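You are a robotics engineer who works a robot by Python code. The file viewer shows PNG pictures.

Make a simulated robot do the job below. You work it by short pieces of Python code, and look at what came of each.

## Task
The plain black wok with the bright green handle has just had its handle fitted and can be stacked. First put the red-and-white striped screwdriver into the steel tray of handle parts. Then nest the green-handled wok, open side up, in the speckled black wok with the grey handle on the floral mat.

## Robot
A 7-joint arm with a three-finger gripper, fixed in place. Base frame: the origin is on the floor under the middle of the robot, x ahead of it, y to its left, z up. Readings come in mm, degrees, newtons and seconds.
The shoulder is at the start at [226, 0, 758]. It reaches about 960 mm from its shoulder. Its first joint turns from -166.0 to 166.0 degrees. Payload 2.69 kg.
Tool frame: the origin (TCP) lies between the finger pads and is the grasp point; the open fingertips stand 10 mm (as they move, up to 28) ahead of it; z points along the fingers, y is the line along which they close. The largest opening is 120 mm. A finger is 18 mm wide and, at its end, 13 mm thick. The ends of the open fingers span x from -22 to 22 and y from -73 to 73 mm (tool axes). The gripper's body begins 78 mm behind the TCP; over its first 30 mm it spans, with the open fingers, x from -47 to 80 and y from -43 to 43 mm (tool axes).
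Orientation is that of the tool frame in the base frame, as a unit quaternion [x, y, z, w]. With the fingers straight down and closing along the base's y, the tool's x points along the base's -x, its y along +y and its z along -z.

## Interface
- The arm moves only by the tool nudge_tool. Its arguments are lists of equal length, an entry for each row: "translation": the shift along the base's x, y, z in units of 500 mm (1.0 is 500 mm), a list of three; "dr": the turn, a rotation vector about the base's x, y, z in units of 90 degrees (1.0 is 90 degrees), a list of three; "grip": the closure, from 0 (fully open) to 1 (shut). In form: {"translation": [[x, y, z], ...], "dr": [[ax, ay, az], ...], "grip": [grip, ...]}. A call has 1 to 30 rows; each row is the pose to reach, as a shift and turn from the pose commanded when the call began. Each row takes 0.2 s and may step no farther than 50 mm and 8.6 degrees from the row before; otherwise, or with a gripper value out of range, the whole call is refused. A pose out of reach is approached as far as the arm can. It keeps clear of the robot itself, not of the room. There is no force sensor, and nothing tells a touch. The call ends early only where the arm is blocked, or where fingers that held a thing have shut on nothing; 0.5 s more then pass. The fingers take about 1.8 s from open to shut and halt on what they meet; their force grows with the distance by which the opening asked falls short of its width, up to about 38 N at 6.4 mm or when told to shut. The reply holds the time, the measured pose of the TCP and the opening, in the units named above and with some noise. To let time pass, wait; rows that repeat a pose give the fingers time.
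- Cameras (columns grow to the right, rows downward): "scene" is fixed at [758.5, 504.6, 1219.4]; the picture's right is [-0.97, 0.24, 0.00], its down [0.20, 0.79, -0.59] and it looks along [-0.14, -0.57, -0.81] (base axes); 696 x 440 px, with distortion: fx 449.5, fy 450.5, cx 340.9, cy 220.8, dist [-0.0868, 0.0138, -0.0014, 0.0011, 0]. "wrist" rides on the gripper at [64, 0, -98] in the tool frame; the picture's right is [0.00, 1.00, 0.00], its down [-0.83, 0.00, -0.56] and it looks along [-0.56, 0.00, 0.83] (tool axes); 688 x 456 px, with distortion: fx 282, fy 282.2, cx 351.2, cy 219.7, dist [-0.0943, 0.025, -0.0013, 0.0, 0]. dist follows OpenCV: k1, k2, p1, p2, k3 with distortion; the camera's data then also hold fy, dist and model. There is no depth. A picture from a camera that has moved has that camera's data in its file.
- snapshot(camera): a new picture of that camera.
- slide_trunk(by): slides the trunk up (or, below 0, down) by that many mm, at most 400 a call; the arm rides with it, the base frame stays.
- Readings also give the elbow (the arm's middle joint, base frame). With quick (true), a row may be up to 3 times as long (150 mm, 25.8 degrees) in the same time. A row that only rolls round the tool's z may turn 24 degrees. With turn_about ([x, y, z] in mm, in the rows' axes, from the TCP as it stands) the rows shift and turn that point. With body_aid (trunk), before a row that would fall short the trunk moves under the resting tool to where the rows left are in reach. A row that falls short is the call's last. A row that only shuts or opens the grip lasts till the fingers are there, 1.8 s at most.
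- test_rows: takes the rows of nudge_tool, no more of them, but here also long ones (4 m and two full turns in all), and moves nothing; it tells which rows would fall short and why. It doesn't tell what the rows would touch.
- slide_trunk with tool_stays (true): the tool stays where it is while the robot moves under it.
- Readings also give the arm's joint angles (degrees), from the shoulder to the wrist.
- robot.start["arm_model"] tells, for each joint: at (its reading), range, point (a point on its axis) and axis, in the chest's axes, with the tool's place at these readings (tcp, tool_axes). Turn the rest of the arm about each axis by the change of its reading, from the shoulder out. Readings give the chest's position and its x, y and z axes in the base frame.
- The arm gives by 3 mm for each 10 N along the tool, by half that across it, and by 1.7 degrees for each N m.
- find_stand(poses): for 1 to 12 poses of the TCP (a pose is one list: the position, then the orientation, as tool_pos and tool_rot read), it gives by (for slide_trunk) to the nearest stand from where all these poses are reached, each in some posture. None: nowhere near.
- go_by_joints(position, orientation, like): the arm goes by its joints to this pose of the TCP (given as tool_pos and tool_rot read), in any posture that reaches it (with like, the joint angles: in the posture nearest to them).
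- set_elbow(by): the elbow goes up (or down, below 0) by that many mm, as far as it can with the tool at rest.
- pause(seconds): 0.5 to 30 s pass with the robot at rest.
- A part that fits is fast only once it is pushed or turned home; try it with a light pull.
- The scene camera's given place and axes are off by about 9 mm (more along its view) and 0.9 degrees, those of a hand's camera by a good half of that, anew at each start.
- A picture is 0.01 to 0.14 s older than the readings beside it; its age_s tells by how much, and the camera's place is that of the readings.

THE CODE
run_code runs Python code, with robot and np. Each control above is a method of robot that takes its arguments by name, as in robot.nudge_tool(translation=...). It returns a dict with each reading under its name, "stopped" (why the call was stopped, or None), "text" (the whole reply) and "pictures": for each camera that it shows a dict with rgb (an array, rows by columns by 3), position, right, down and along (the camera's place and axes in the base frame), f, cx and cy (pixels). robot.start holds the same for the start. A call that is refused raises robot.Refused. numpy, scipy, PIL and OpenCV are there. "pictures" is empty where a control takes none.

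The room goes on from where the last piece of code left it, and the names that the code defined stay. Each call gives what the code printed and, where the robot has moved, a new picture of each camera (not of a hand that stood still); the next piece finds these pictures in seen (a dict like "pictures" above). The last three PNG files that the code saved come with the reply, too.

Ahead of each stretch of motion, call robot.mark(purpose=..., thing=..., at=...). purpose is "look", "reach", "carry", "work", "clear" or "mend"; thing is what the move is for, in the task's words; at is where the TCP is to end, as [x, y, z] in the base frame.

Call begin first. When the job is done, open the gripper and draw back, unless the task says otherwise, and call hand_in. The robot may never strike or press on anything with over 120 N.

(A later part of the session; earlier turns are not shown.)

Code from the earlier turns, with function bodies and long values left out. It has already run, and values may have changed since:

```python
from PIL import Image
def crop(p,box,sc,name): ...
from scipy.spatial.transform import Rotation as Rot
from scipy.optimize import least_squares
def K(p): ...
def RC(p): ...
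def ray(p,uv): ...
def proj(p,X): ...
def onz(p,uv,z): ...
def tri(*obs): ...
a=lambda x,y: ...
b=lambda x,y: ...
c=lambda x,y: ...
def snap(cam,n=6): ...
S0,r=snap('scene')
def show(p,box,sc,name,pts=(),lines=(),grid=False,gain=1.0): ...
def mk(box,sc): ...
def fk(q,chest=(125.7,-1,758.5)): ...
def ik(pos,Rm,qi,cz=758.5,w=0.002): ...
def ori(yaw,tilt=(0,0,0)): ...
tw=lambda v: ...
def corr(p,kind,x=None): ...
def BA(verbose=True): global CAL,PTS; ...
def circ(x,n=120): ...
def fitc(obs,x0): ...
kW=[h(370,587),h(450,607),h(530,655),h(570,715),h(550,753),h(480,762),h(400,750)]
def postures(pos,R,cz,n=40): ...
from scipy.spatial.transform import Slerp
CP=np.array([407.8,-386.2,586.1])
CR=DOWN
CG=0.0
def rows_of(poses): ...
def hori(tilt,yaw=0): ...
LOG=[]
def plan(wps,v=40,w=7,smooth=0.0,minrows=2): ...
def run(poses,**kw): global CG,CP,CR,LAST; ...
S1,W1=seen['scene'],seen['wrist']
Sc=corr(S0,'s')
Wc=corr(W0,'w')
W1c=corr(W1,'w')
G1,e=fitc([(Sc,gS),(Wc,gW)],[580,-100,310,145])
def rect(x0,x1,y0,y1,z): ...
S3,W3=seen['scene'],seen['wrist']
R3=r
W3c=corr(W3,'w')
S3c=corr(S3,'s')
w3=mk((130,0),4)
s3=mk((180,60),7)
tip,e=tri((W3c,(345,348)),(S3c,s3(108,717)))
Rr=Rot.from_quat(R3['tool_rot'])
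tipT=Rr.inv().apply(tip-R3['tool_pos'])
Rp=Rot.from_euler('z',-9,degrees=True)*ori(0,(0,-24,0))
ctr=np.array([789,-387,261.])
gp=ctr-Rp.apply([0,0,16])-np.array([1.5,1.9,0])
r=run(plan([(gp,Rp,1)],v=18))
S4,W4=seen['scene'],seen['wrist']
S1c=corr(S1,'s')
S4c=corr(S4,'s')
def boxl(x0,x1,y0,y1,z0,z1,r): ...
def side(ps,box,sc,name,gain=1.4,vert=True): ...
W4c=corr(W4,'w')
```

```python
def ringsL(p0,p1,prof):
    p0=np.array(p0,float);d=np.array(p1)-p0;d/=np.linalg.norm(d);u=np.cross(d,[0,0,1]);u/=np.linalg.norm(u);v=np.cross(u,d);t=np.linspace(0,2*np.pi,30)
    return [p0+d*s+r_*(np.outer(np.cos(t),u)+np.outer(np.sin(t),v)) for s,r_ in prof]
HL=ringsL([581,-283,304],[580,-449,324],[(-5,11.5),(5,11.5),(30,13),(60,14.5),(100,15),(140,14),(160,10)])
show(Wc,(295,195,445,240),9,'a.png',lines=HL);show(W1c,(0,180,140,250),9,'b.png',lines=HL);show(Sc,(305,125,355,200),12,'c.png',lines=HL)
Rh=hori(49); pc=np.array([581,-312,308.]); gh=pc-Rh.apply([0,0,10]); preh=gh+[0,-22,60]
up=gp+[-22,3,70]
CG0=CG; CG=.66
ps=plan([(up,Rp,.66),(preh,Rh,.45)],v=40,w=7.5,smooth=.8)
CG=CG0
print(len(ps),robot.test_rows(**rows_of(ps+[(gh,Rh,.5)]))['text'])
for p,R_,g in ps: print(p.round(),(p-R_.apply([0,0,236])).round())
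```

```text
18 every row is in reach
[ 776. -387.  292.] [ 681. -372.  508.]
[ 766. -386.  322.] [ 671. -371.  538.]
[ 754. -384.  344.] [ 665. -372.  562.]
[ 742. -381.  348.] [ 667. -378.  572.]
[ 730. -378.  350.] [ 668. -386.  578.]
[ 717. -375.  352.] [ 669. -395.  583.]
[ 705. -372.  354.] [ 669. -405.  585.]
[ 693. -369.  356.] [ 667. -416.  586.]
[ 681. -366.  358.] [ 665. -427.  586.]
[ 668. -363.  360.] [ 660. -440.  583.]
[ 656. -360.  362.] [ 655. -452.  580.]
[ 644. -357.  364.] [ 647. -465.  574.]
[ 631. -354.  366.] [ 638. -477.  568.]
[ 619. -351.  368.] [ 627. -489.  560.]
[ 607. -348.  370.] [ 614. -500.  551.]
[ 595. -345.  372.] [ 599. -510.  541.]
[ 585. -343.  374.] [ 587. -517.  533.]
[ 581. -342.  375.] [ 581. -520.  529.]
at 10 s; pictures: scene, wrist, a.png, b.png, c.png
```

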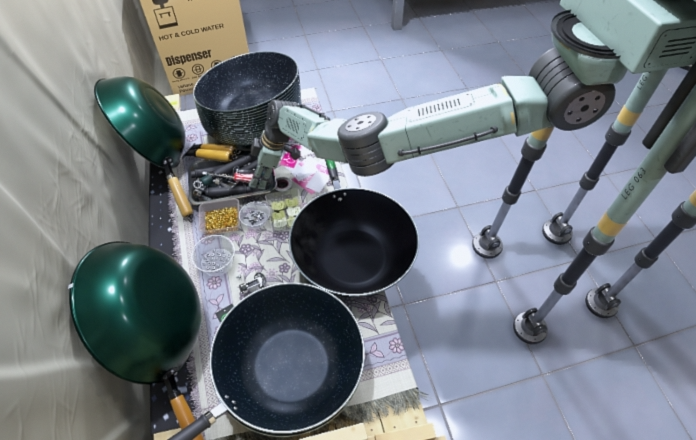

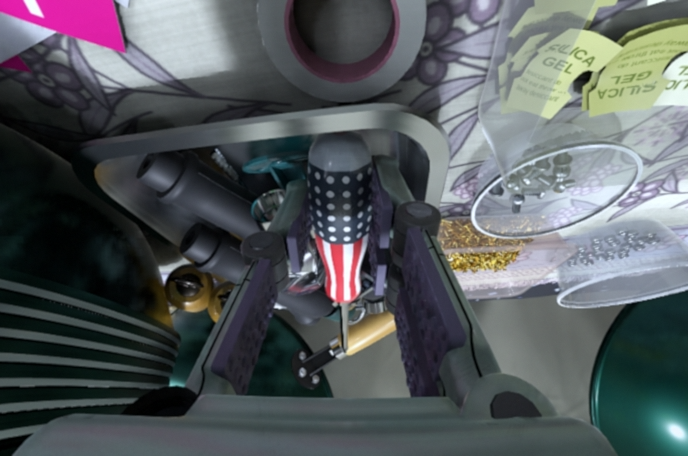

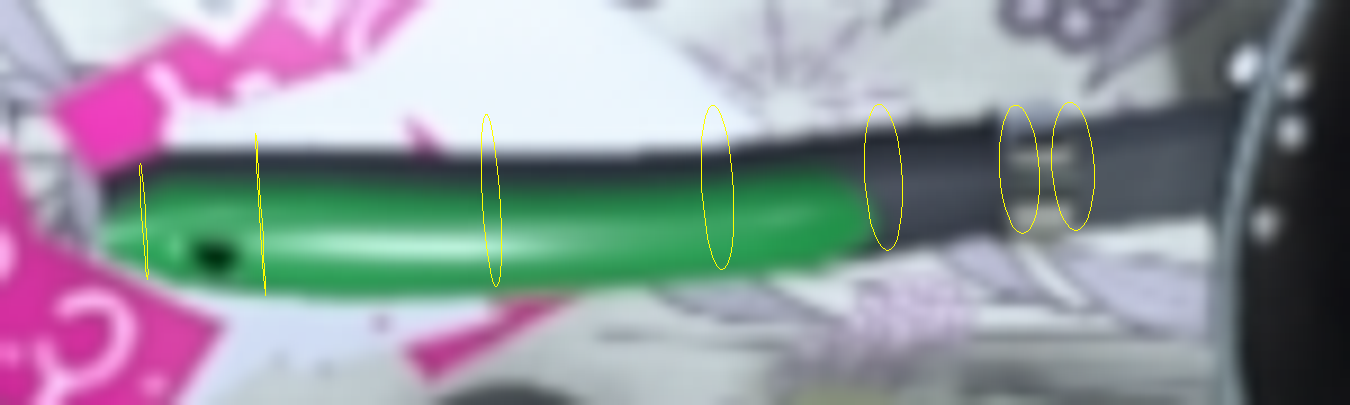

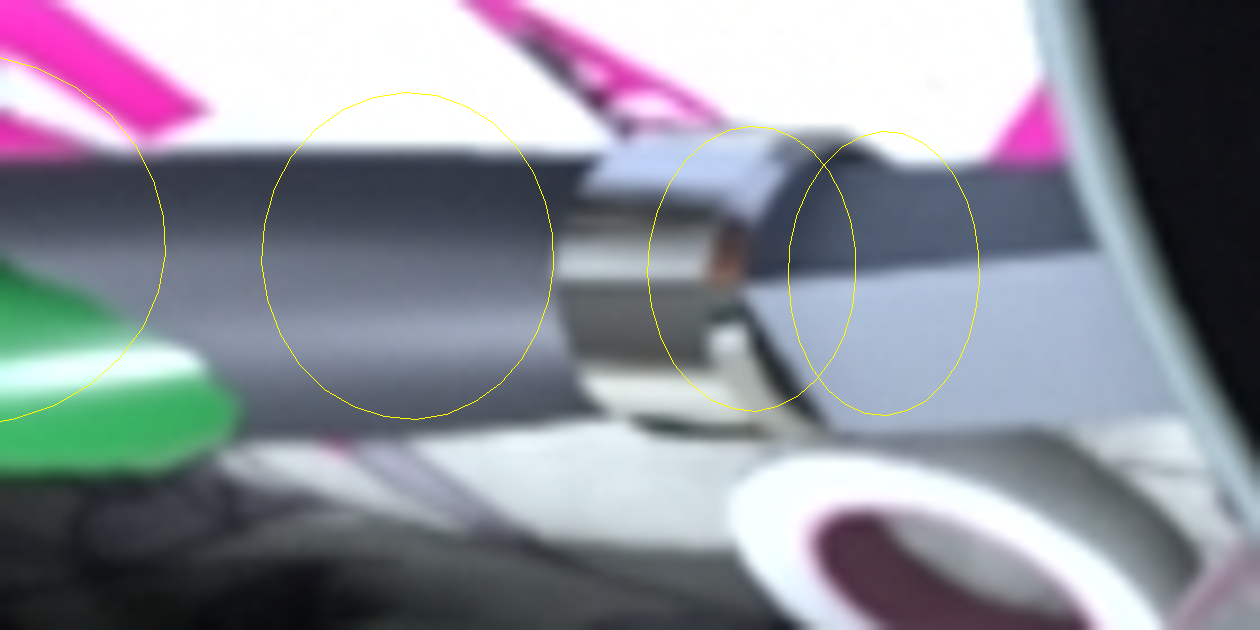

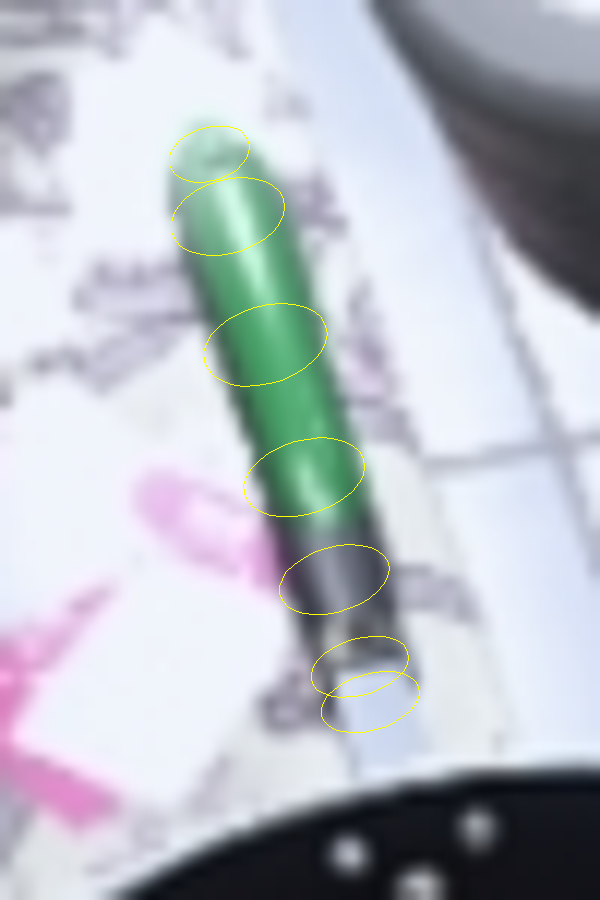

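```python
hw=mk((295,195),9)
for x,y0,y1 in [(1040,103,238),(880,130,252),(715,148,280),(490,153,292),(350,150,296),(260,150,292),(150,155,272)]:
    o,d=ray(Wc,hw(x,(y0+y1)/2)); t=(581.5-o[0])/d[0]; X=o+d*t
    print(X.round(1),'dia',round(t*np.linalg.norm(ray(Wc,hw(x,y0))[1]-ray(Wc,hw(x,y1))[1]),1))
Rh=hori(49); pc=np.array([581.5,-314,312.]); gh=pc-Rh.apply([0,0,10]); preh=gh+[0,-20,58]
robot.mark(purpose='clear',thing='red-and-white striped screwdriver',at=list(up))
CG0=CG; CG=.67
ps=plan([(up,Rp,.67),(preh,Rh,.45)],v=40,w=7.5,smooth=.8)
CG=CG0
r=run([(gp,Rp,.67),(gp,Rp,.67)]+ps[:3]); R5=r
robot.mark(purpose='reach',thing='green handle of the black wok',at=list(gh))
r=run(ps[3:])
if R5['pictures']:
    crop(R5['pictures']['wrist'],(130,0,530,380),3,'a.png')
```

```text
[ 581.5 -284.   304.1] dia 24.1
[ 581.5 -313.7  310.9] dia 21.5
[ 581.5 -343.4  318.3] dia 22.9
[ 581.5 -382.4  321.1] dia 24.0
[ 581.5 -406.6  321.4] dia 25.1
[ 581.5 -422.1  320.9] dia 24.5
[ 581.5 -441.4  318.6] dia 20.3
clock: 11.9
tool_pos: [753.1, -384.7, 343.4]
tool_rot: [0.095, 0.976, -0.007, 0.195]
opening: 39.2
joint angles: [1.6, 79.9, 107.7, 77.0, -60.0, -66.0, -79.0]
elbow: [577.6, -43.8, 681.1]
joints allow a turn about the tool's z of: [260.0, -130.0]
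trunk travel left (down, up): [-335.0, 278.0]
chest position: [125.5, -0.6, 757.6]
chest axes: [[1.0, 0.0, 0.0], [0.0, 1.0, 0.0], [0.0, 0.0, 1.0]]
err [-1.1 -1.1 -0.4] [-0.  -0.1  0. ]
clock: 15.3
tool_pos: [582.8, -341.3, 374.3]
tool_rot: [0.642, 0.644, 0.295, -0.293]
opening: 65.7
joint angles: [29.4, 81.8, 117.4, 55.9, -94.7, -111.7, 4.5]
elbow: [518.2, -201.0, 689.0]
joints allow a turn about the tool's z of: [160.0, -180.0]
trunk travel left (down, up): [-335.0, 278.0]
chest position: [125.5, -0.6, 756.8]
chest axes: [[1.0, 0.0, 0.0], [0.0, 1.0, 0.0], [0.0, 0.0, 1.0]]
err [ 1.3  0.2 -2.3] [ 0.1 -0.2  0.1]
at 15 s; pictures: scene, wrist
```

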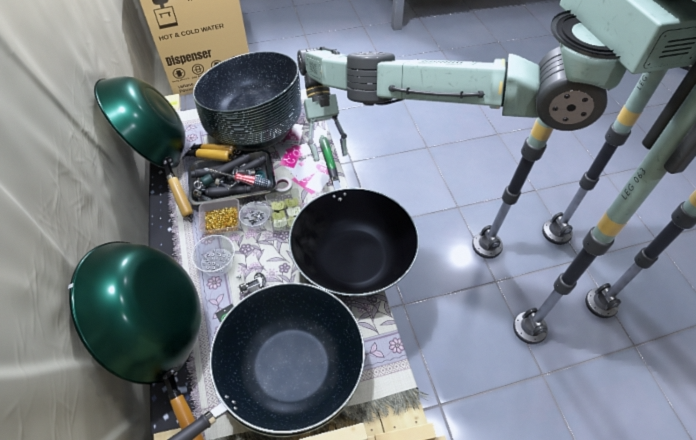

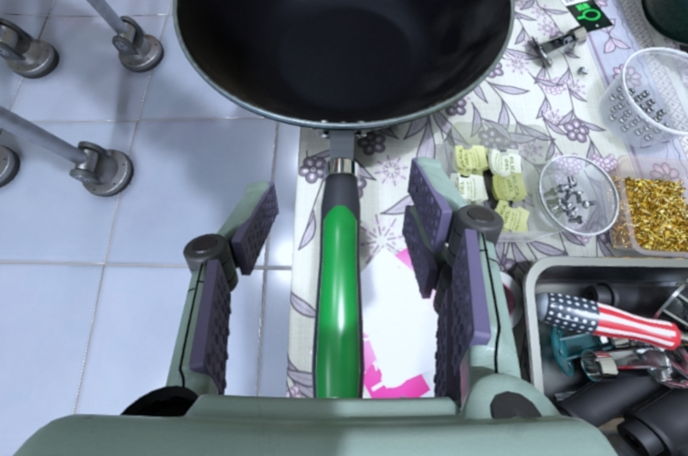

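```python
S6,W6=seen['scene'],seen['wrist']; R6=r
S6c=corr(S6,'s');W6c=corr(W6,'w')
HP=np.array([[581.5,-284,304.1],[581.5,-313.7,310.9],[581.5,-343.4,318.3],[581.5,-382.4,321.1],[581.5,-406.6,321.4],[581.5,-422,321]])
show(W6c,(500,230,688,456),5,'a.png',gain=1.4)
side([S0,S6],(180,140,290,210),9,'b.png')
show(W6c,(270,100,420,410),4,'c.png',pts=np.vstack([HP,PTS['green end']]),lines=[circ(G1)])
```

```text
at 15 s; pictures: a.png, b.png, c.png
```

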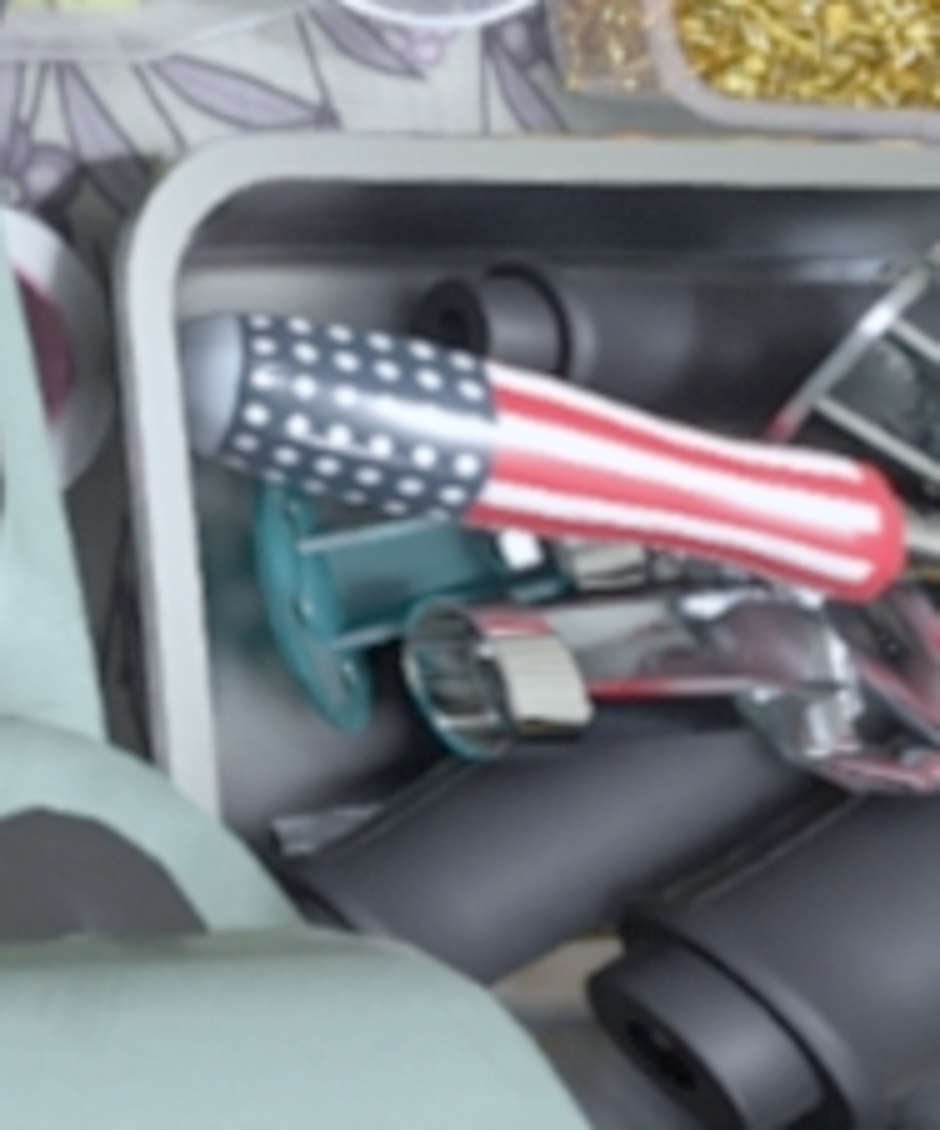

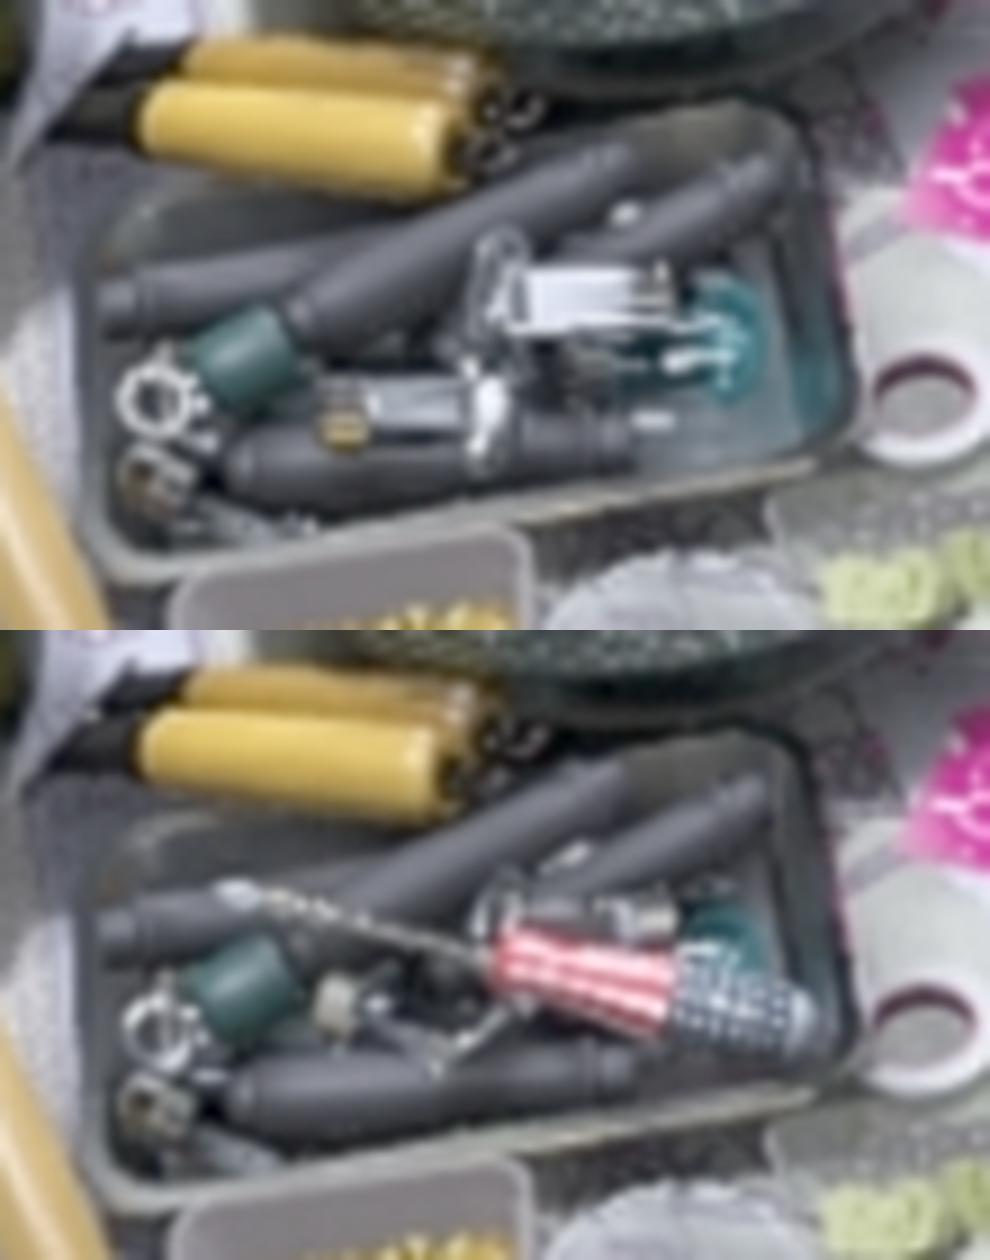

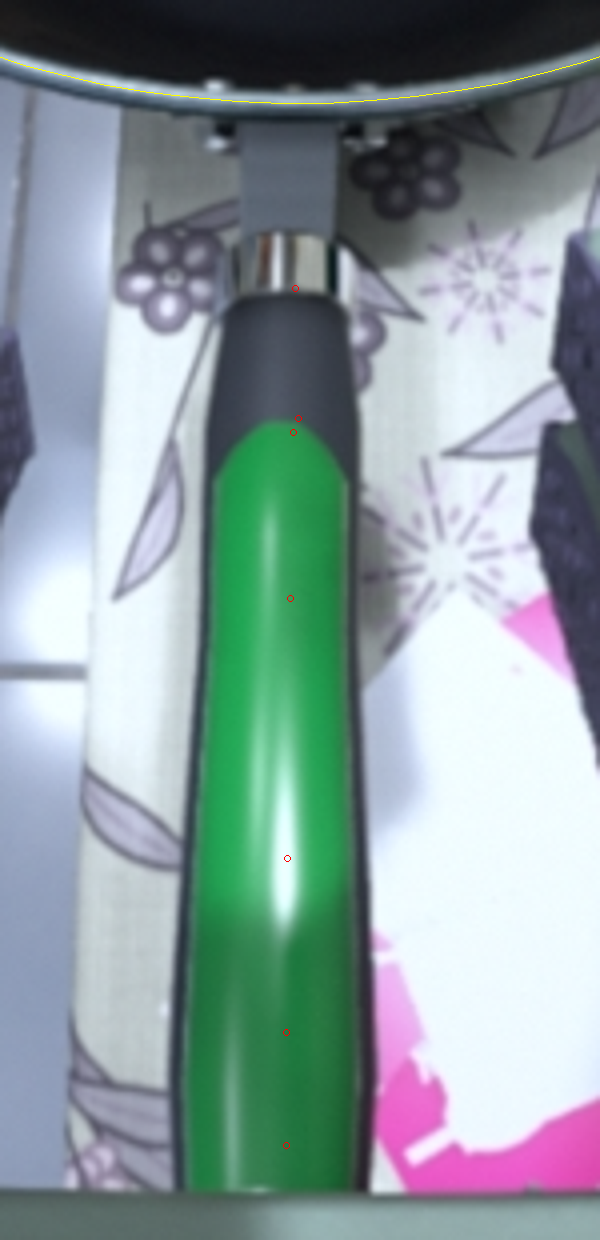

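```python
k0=mk((140,10),4)
kS=[k0(213,325),k0(250,255),k0(330,200),k0(430,170),k0(510,165),k0(590,182),k0(635,240),k0(590,320),k0(480,383),k0(350,408),k0(260,388)]
K1,e=fitc([(Sc,kS),(Wc,kW)],[760,-680,430,150,0,0]);print('stack',K1,e)
Rh=hori(53); pc=np.array([580,-314.5,312.5]); gh=pc-Rh.apply([0,0,10])
qn=np.array(R6['joint angles'])
def wristL(q):
    p,R_,J=fk(q,(125.5,-.6,757.3)); w=J[5]; fa=(J[5]-J[4]);fa/=np.linalg.norm(fa); ax=np.cross(fa,R_[:,2]);ax/=np.linalg.norm(ax)
    return ringsL(w,w+ax,[(-34,32),(34,32)])
q,e=ik(gh,Rh.as_matrix(),qn,757.3);print(q.round(),e)
WL=np.vstack(wristL(q)); print('clear',np.min(np.linalg.norm(WL[:,None]-circ(K1,400)[None],axis=2)))
show(S6c,(180,30,400,170),6,'a.png',lines=[circ(K1)]+wristL(qn)+wristL(q),gain=1.3)
show(Wc,(130,210,330,400),6,'b.png',lines=[circ(K1)],gain=1.3)
show(W3c,(0,0,344,456),2,'c.png',lines=[circ(K1)[15:45]],gain=1.3)
print(robot.test_rows(**rows_of([(gh,Rh,.5),(gh+[0,0,20],hori(57),1),(gh+[0,10,135],hori(57),1),([677,-41,450],hori(57,-30),1),([677,-41,345],hori(57,-30),1)]))['text'])
```

```text
stack [ 763.45843126 -642.7252434   423.54780528  157.93826686    4.86442826    5.3226973 ] 2.535376321675427
[  33.   75.  121.   47.  -93. -110.    8.] 4.079932488984373e-05
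clear 25.30647598726857
every row is in reach
at 15 s; pictures: scene, wrist, a.png, b.png, c.png
```

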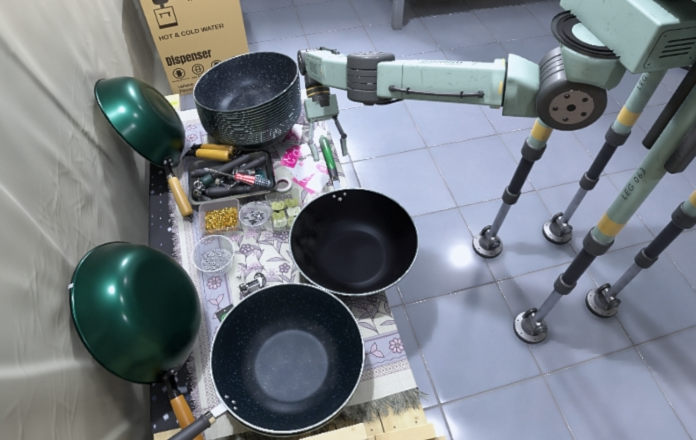

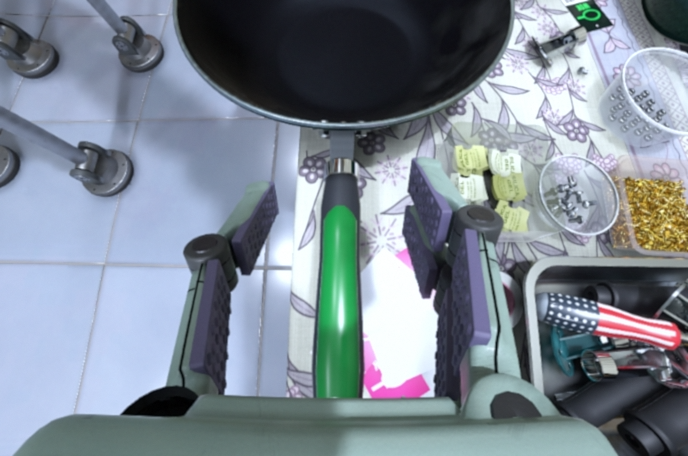

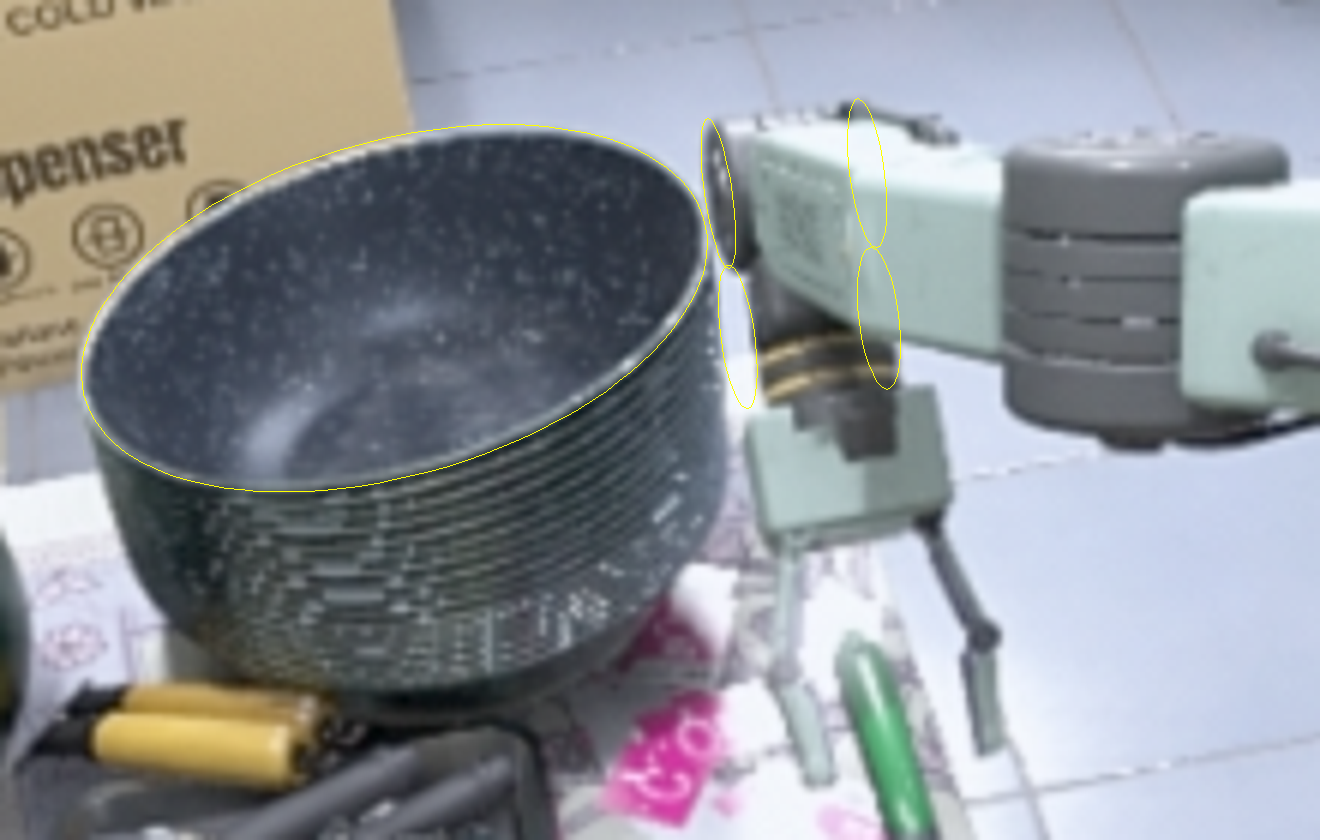

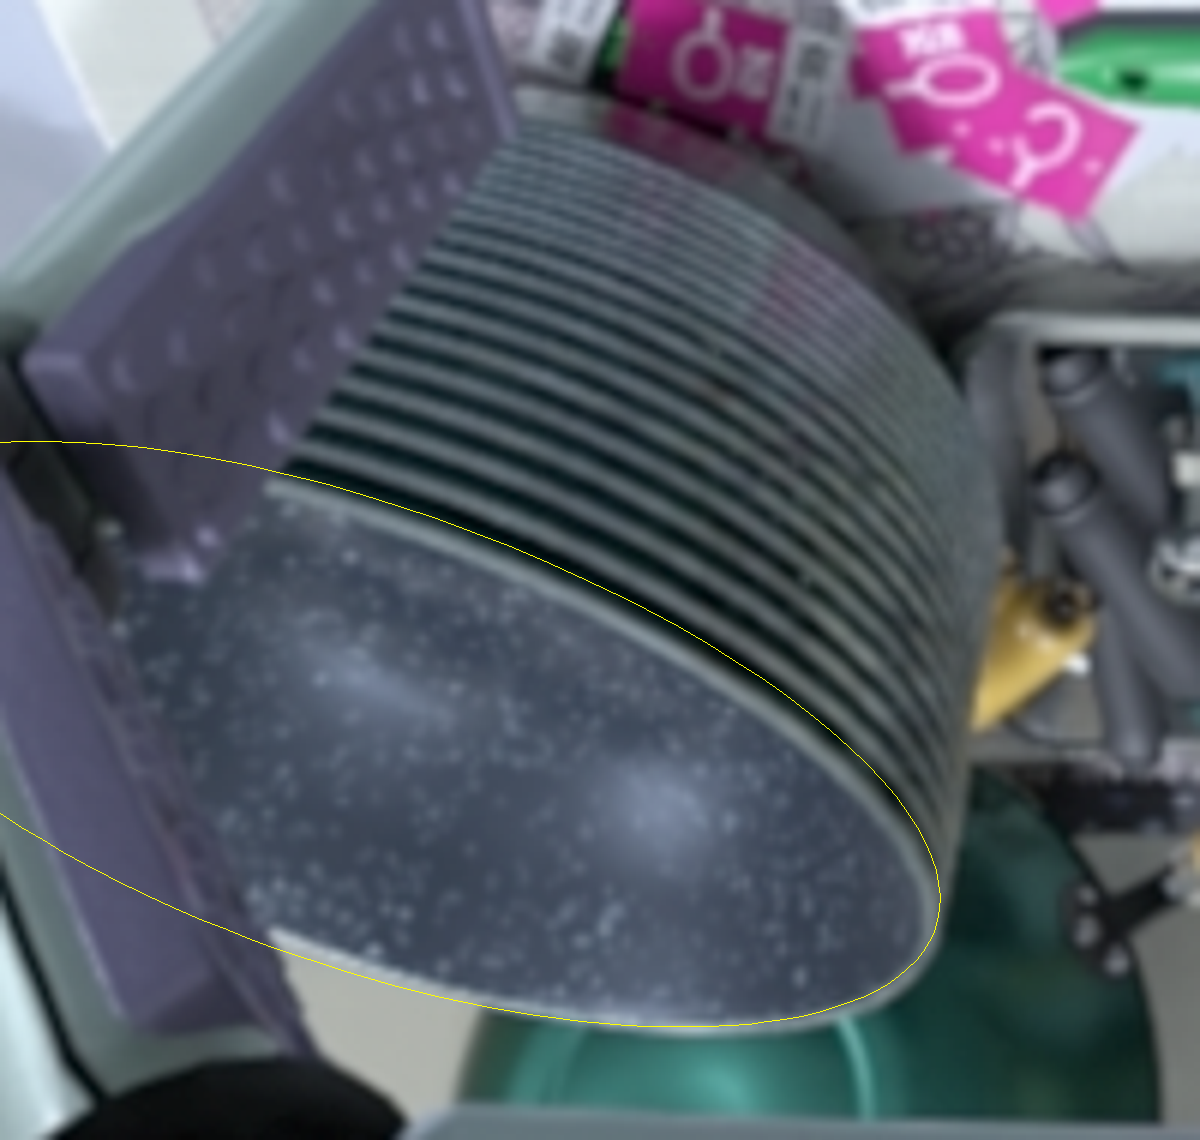

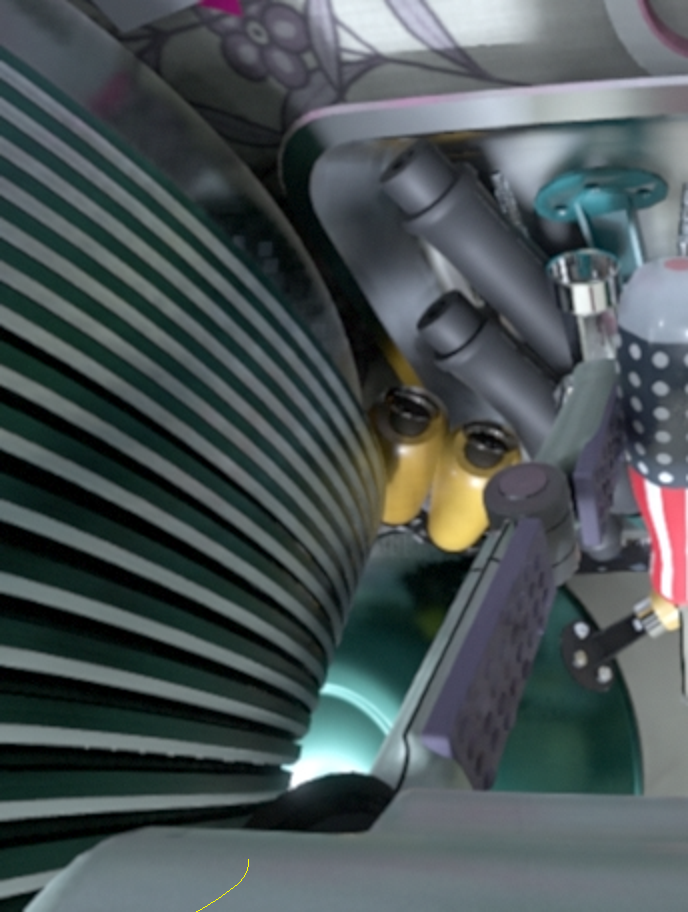

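```python
gh=pc-Rh.apply([0,0,10])+np.array([-.7,0,1.0])
robot.mark(purpose='reach',thing='green handle of the black wok',at=list(gh))
r=run(plan([(gh,Rh,.56)],v=25)+[(gh,Rh,1.0)]); R7=r
```

```text
clock: 17.8
tool_pos: [579.6, -320.5, 319.3]
tool_rot: [0.632, 0.633, 0.315, -0.316]
opening: 25.5
joint angles: [32.0, 74.9, 119.4, 48.0, -91.2, -110.7, 7.6]
elbow: [500.8, -208.2, 646.9]
joints allow a turn about the tool's z of: [160.0, -180.0]
trunk travel left (down, up): [-335.0, 278.0]
chest position: [125.5, -0.6, 756.8]
chest axes: [[1.0, 0.0, 0.0], [0.0, 1.0, 0.0], [0.0, 0.0, 1.0]]
err [ 0.3  2.  -0.2] [0.  0.  0.1]
at 18 s; pictures: scene, wrist
```

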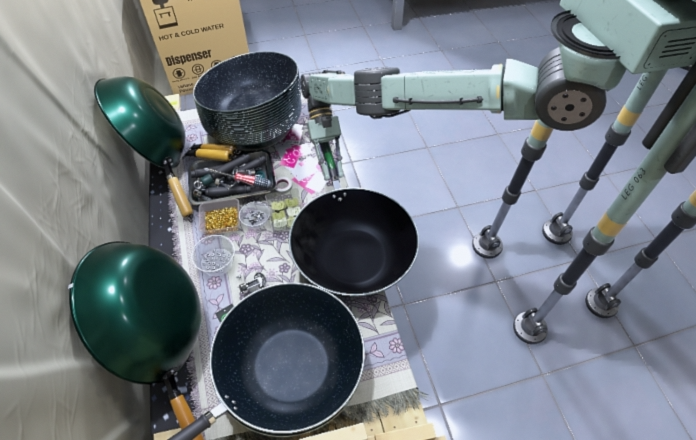

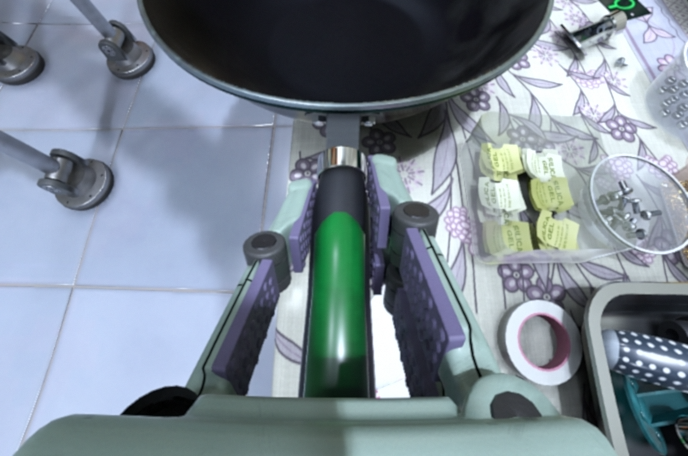

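```python
S7,W7=seen['scene'],seen['wrist']
robot.mark(purpose='carry',thing='green-handled wok',at=[677,-41,350])
r=run(plan([(gh+[-4,-2,14],hori(55.5),1),(gh+[-7,-2,60],hori(56),1)],v=16,smooth=.5)); R8=r
```

```text
clock: 20.9
tool_pos: [572.7, -323.8, 378.8]
tool_rot: [0.625, 0.625, 0.33, -0.332]
opening: 25.5
joint angles: [31.2, 84.3, 123.9, 57.0, -101.1, -114.4, 4.0]
elbow: [515.2, -210.9, 689.5]
joints allow a turn about the tool's z of: [160.0, -180.0]
trunk travel left (down, up): [-335.0, 278.0]
chest position: [125.5, 0.2, 746.3]
chest axes: [[1.0, -0.0001, -0.0005], [0.0001, 1.0, 0.0001], [0.0005, -0.0001, 1.0]]
err [ 0.4  0.7 -0.7] [-0.2  0.1  0.1]
at 21 s; pictures: scene, wrist
```

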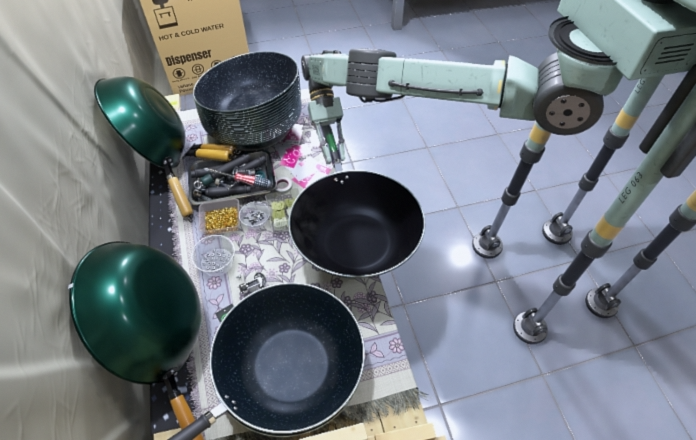

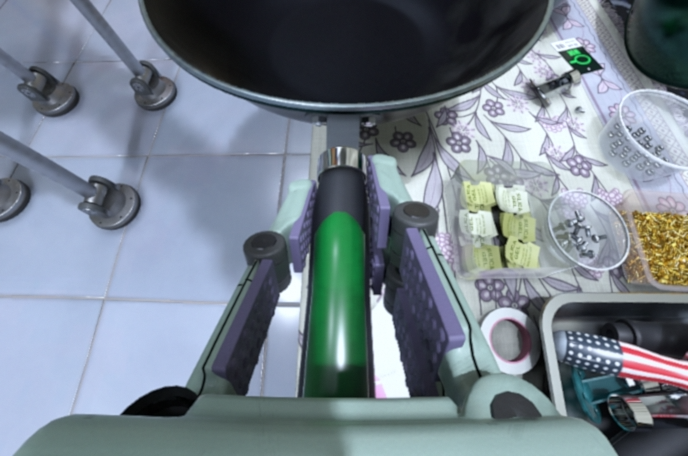

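```python
from scipy.ndimage import map_coordinates
S8,W8=seen['scene'],seen['wrist']; S8c=corr(S8,'s');W8c=corr(W8,'w')
def ridge(p,x,w=5,n=90,thr=25):
    uv=proj(p,circ(x,n))[:-1]; g=p['rgb'].astype(float).mean(2); cen=uv.mean(0); out=[]
    for i,u in enumerate(uv):
        t=uv[(i+1)%len(uv)]-uv[i-1]; nr=np.array([t[1],-t[0]]);nr/=np.linalg.norm(nr)
        if nr@(u-cen)<0: nr=-nr
        s=np.arange(-w,w,.2); pts=u+s[:,None]*nr
        if pts.min()<1 or pts[:,0].max()>g.shape[1]-2 or pts[:,1].max()>g.shape[0]-2: continue
        v=map_coordinates(g,pts[:,::-1].T,order=1)
        if v[0]>70: continue
        k=np.argmax(v>v[0]+55)
        if k>0: out.append(tuple(pts[k]))
    return out
def fitfix(obs,x0,rad):
    rs=[ray(p,u) for p,us in obs for u in us]
    def f(x):
        n=Rot.from_rotvec(np.radians([x[3],x[4],0])).apply([0,0,1])
        return [np.linalg.norm(o+d*((x[:3]-o)@n)/(d@n)-x[:3])-rad for o,d in rs]
    r=least_squares(f,np.r_[x0[:3],x0[4:6]],loss='soft_l1'); return np.r_[r.x[:3],rad,r.x[3:]].round(1),np.std(r.fun).round(2),len(rs)
G0=np.r_[G1,0,0]
print('green at start, z fixed',fitc([(Sc,ridge(Sc,G0)),(W1c,ridge(W1c,G0,8))],G0))
RAD=156.5
print('green start',fitfix([(Sc,ridge(Sc,G0))],G0,RAD))
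T0=np.r_[793,160,327,159,0,0]
print('target start',fitfix([(Sc,ridge(Sc,T0))],T0,RAD))
Tn=fitfix([(S8c,ridge(S8c,T0))],T0,RAD);print('target now',Tn)
Ra=Rot.from_quat(R7['tool_rot']);Rb=Rot.from_quat(R8['tool_rot'])
cT=Ra.inv().apply(G1[:3]-R7['tool_pos']); pred=np.r_[Rb.apply(cT)+R8['tool_pos'],159,2.8,0];print('pred',pred)
pred[2]-=4;pred[4]=1.5
Gn=fitfix([(S8c,ridge(S8c,pred,7))],pred,RAD);print('green now',Gn)
show(S8c,(190,150,450,440),4,'a.png',lines=[circ(Gn[0]),circ(Tn[0])])
```

```text
green at start, z fixed (array([581.59825518, -90.01351762, 311.68354239, 156.0914819 ,   0.33553768,   0.11644159]), np.float64(0.8758356593142262))
green start (array([581.5, -91.3, 309.4, 156.5,   0.8,  -0.3]), np.float64(0.39), 88)
target start (array([793.7, 160.1, 324.5, 156.5,  -0.3,  -0.4]), np.float64(0.24), 87)
target now (array([793.8, 160.1, 324.5, 156.5,  -0.3,  -0.4]), np.float64(0.24), 87)
pred [574.11650136 -92.52902115 380.17457252 159.           2.8          0.        ]
green now (array([574.4, -96.1, 377.1, 156.5,   2.7,  -0.2]), np.float64(2.16), 88)
at 21 s; pictures: a.png
```

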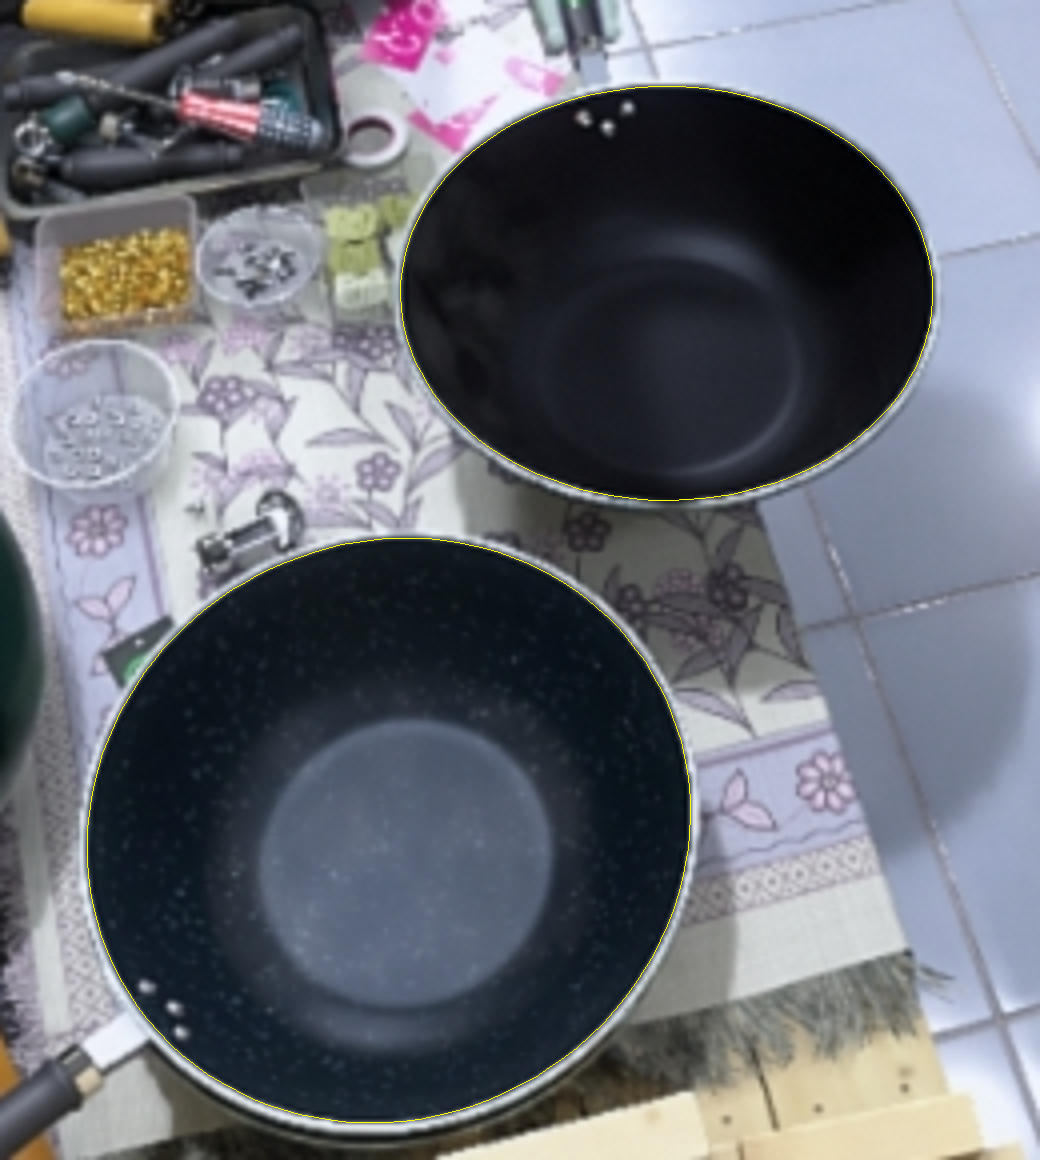

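```python
cT=Rb.inv().apply(np.array([574.4,-94.5,377.5])-R8['tool_pos'])
Rf=hori(53.8,-25)
tcpfor=lambda z,R_=Rf:np.array([793.8,160.1,z])-R_.apply(cT)
print(cT,tcpfor(340))
sl=Slerp([0,1],Rot.concatenate([CR,Rf]))
ps=plan([(CP+[14,24,70],sl(.08),1),(tcpfor(441)-[4,8,0],Rf,1),(tcpfor(372),Rf,1)],v=30,w=5,smooth=1.2)
print(len(ps),robot.test_rows(**rows_of(ps+[(tcpfor(335),Rf,1)]))['text'])
robot.mark(purpose='carry',thing='green-handled wok',at=list(tcpfor(340)))
r=run(ps); R9=r
```

```text
[127.7751219    2.00672169 190.40105381] [695.15488236 -46.69682943 349.34248924]
16 every row is in reach
clock: 25.1
tool_pos: [694.6, -45.7, 380.0]
tool_rot: [0.754, 0.477, 0.379, -0.245]
opening: 25.5
joint angles: [-8.9, 99.5, 135.8, 103.9, -70.3, -94.5, 16.5]
elbow: [589.4, 31.4, 781.6]
joints allow a turn about the tool's z of: [150.0, -200.0]
trunk travel left (down, up): [-324.0, 289.0]
chest position: [125.6, 0.4, 746.0]
chest axes: [[1.0, 0.0, -0.0006], [0.0, 1.0, -0.0001], [0.0006, 0.0001, 1.0]]
err [-0.6  1.  -1.3] [ 0.1  0.5 -0.1]
at 25 s; pictures: scene, wrist
```

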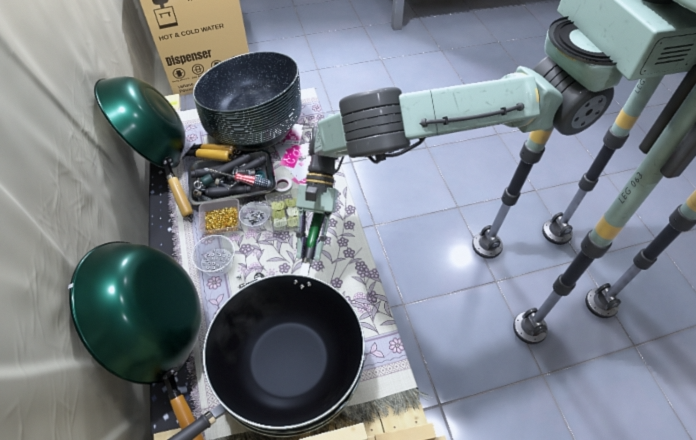

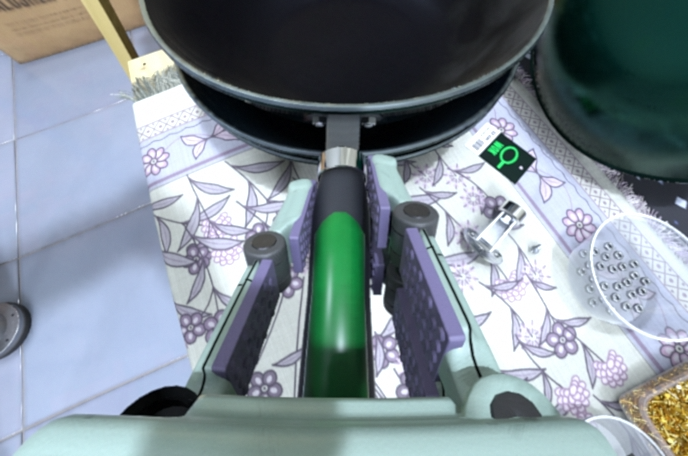

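```python
S9,W9=seen['scene'],seen['wrist']; S9c=corr(S9,'s');W9c=corr(W9,'w')
def wokfit(Sx,z):
    x=np.r_[793.8,160,z,158,0,0]
    x=fitfix([(Sx,ridge(Sx,x,7))],x,RAD)[0]
    return fitfix([(Sx,ridge(Sx,x,3))],x,RAD)
Gn=wokfit(S9c,370);print(Gn)
show(S9c,(190,240,400,440),5,'a.png',lines=[circ(Gn[0]),circ(Tn[0])],gain=1.3)
Tm=Tn[0].copy();Tm[3]=159;Gm=Gn[0].copy();Gm[3]=159
show(W9c,(120,0,570,200),3,'b.png',lines=[circ(Tm)[50:115],circ(Gm)[50:115]],gain=1.5)
```

```text
(array([795.6, 161.1, 369.5, 156.5,   0.5,  -0.1]), np.float64(0.22), 89)
at 25 s; pictures: a.png, b.png
```

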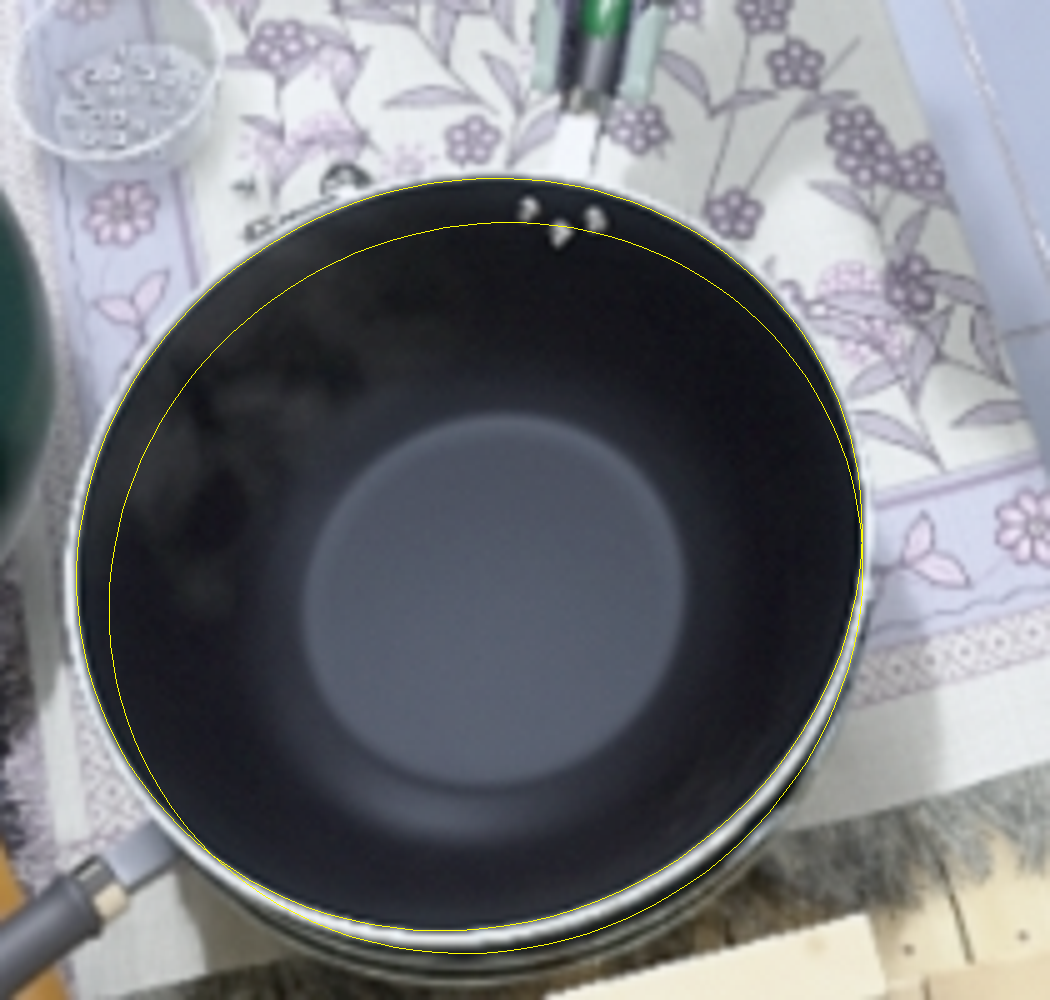

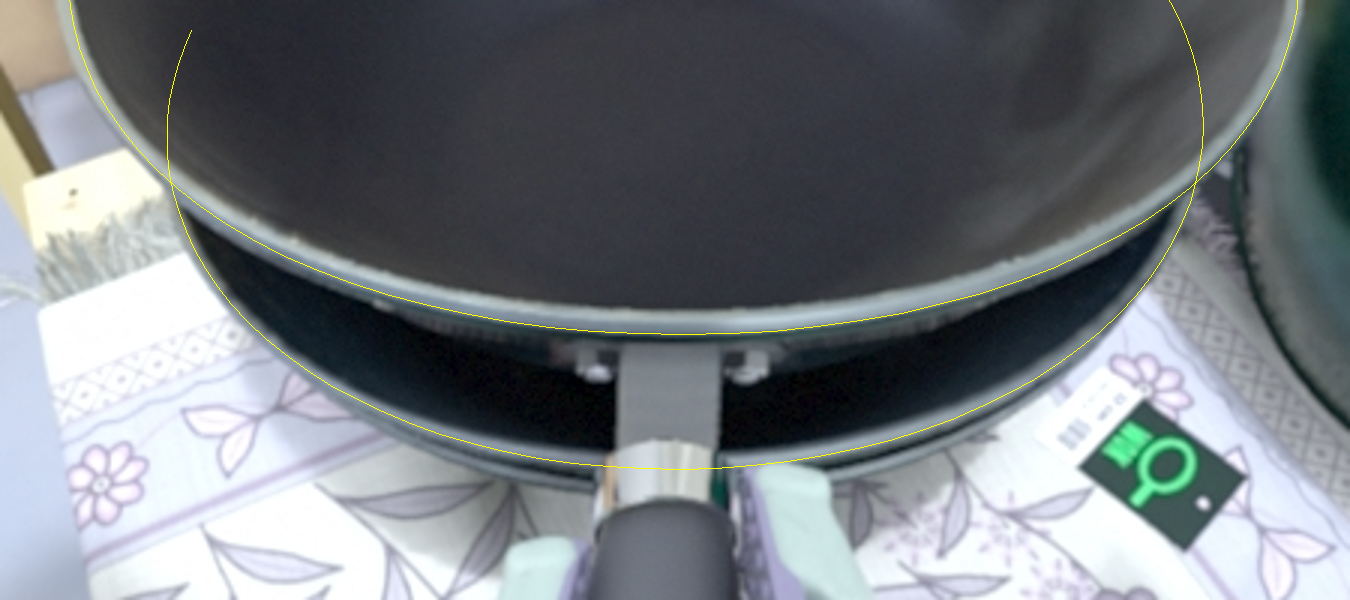

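```python
tgt=CP+[-1.5,-1,-29]
robot.mark(purpose='carry',thing='green-handled wok',at=list(tgt))
r=run(plan([(tgt,Rf,1)],v=10)); R10=r
Sx=corr(robot.snapshot(camera='scene')['pictures']['scene'],'s');Wx=corr(robot.snapshot(camera='wrist')['pictures']['wrist'],'w')
Gn=wokfit(Sx,341);print(Gn)
Gm=Gn[0].copy();Gm[3]=159
show(Sx,(190,240,400,440),5,'a.png',gain=1.3)
show(Wx,(120,0,570,200),3,'b.png',lines=[circ(Tm)[50:115],circ(Gm)[50:115]],gain=1.5)
```

```text
clock: 26.3
tool_pos: [694.1, -44.9, 353.1]
tool_rot: [0.749, 0.478, 0.387, -0.245]
opening: 25.5
joint angles: [-9.1, 94.8, 135.7, 101.3, -66.6, -96.3, 15.7]
elbow: [586.5, 30.6, 751.7]
joints allow a turn about the tool's z of: [160.0, -200.0]
trunk travel left (down, up): [-324.0, 289.0]
chest position: [126.6, 0.9, 744.3]
chest axes: [[1.0, 0.0, -0.0002], [0.0, 1.0, -0.0001], [0.0002, 0.0001, 1.0]]
err [0.4 2.8 0.8] [ 0.6 -0.5  0. ]
(array([794.2, 161.9, 346.2, 156.5,   0.9,  -1. ]), np.float64(0.23), 89)
at 26 s; pictures: scene, wrist, a.png, b.png
```

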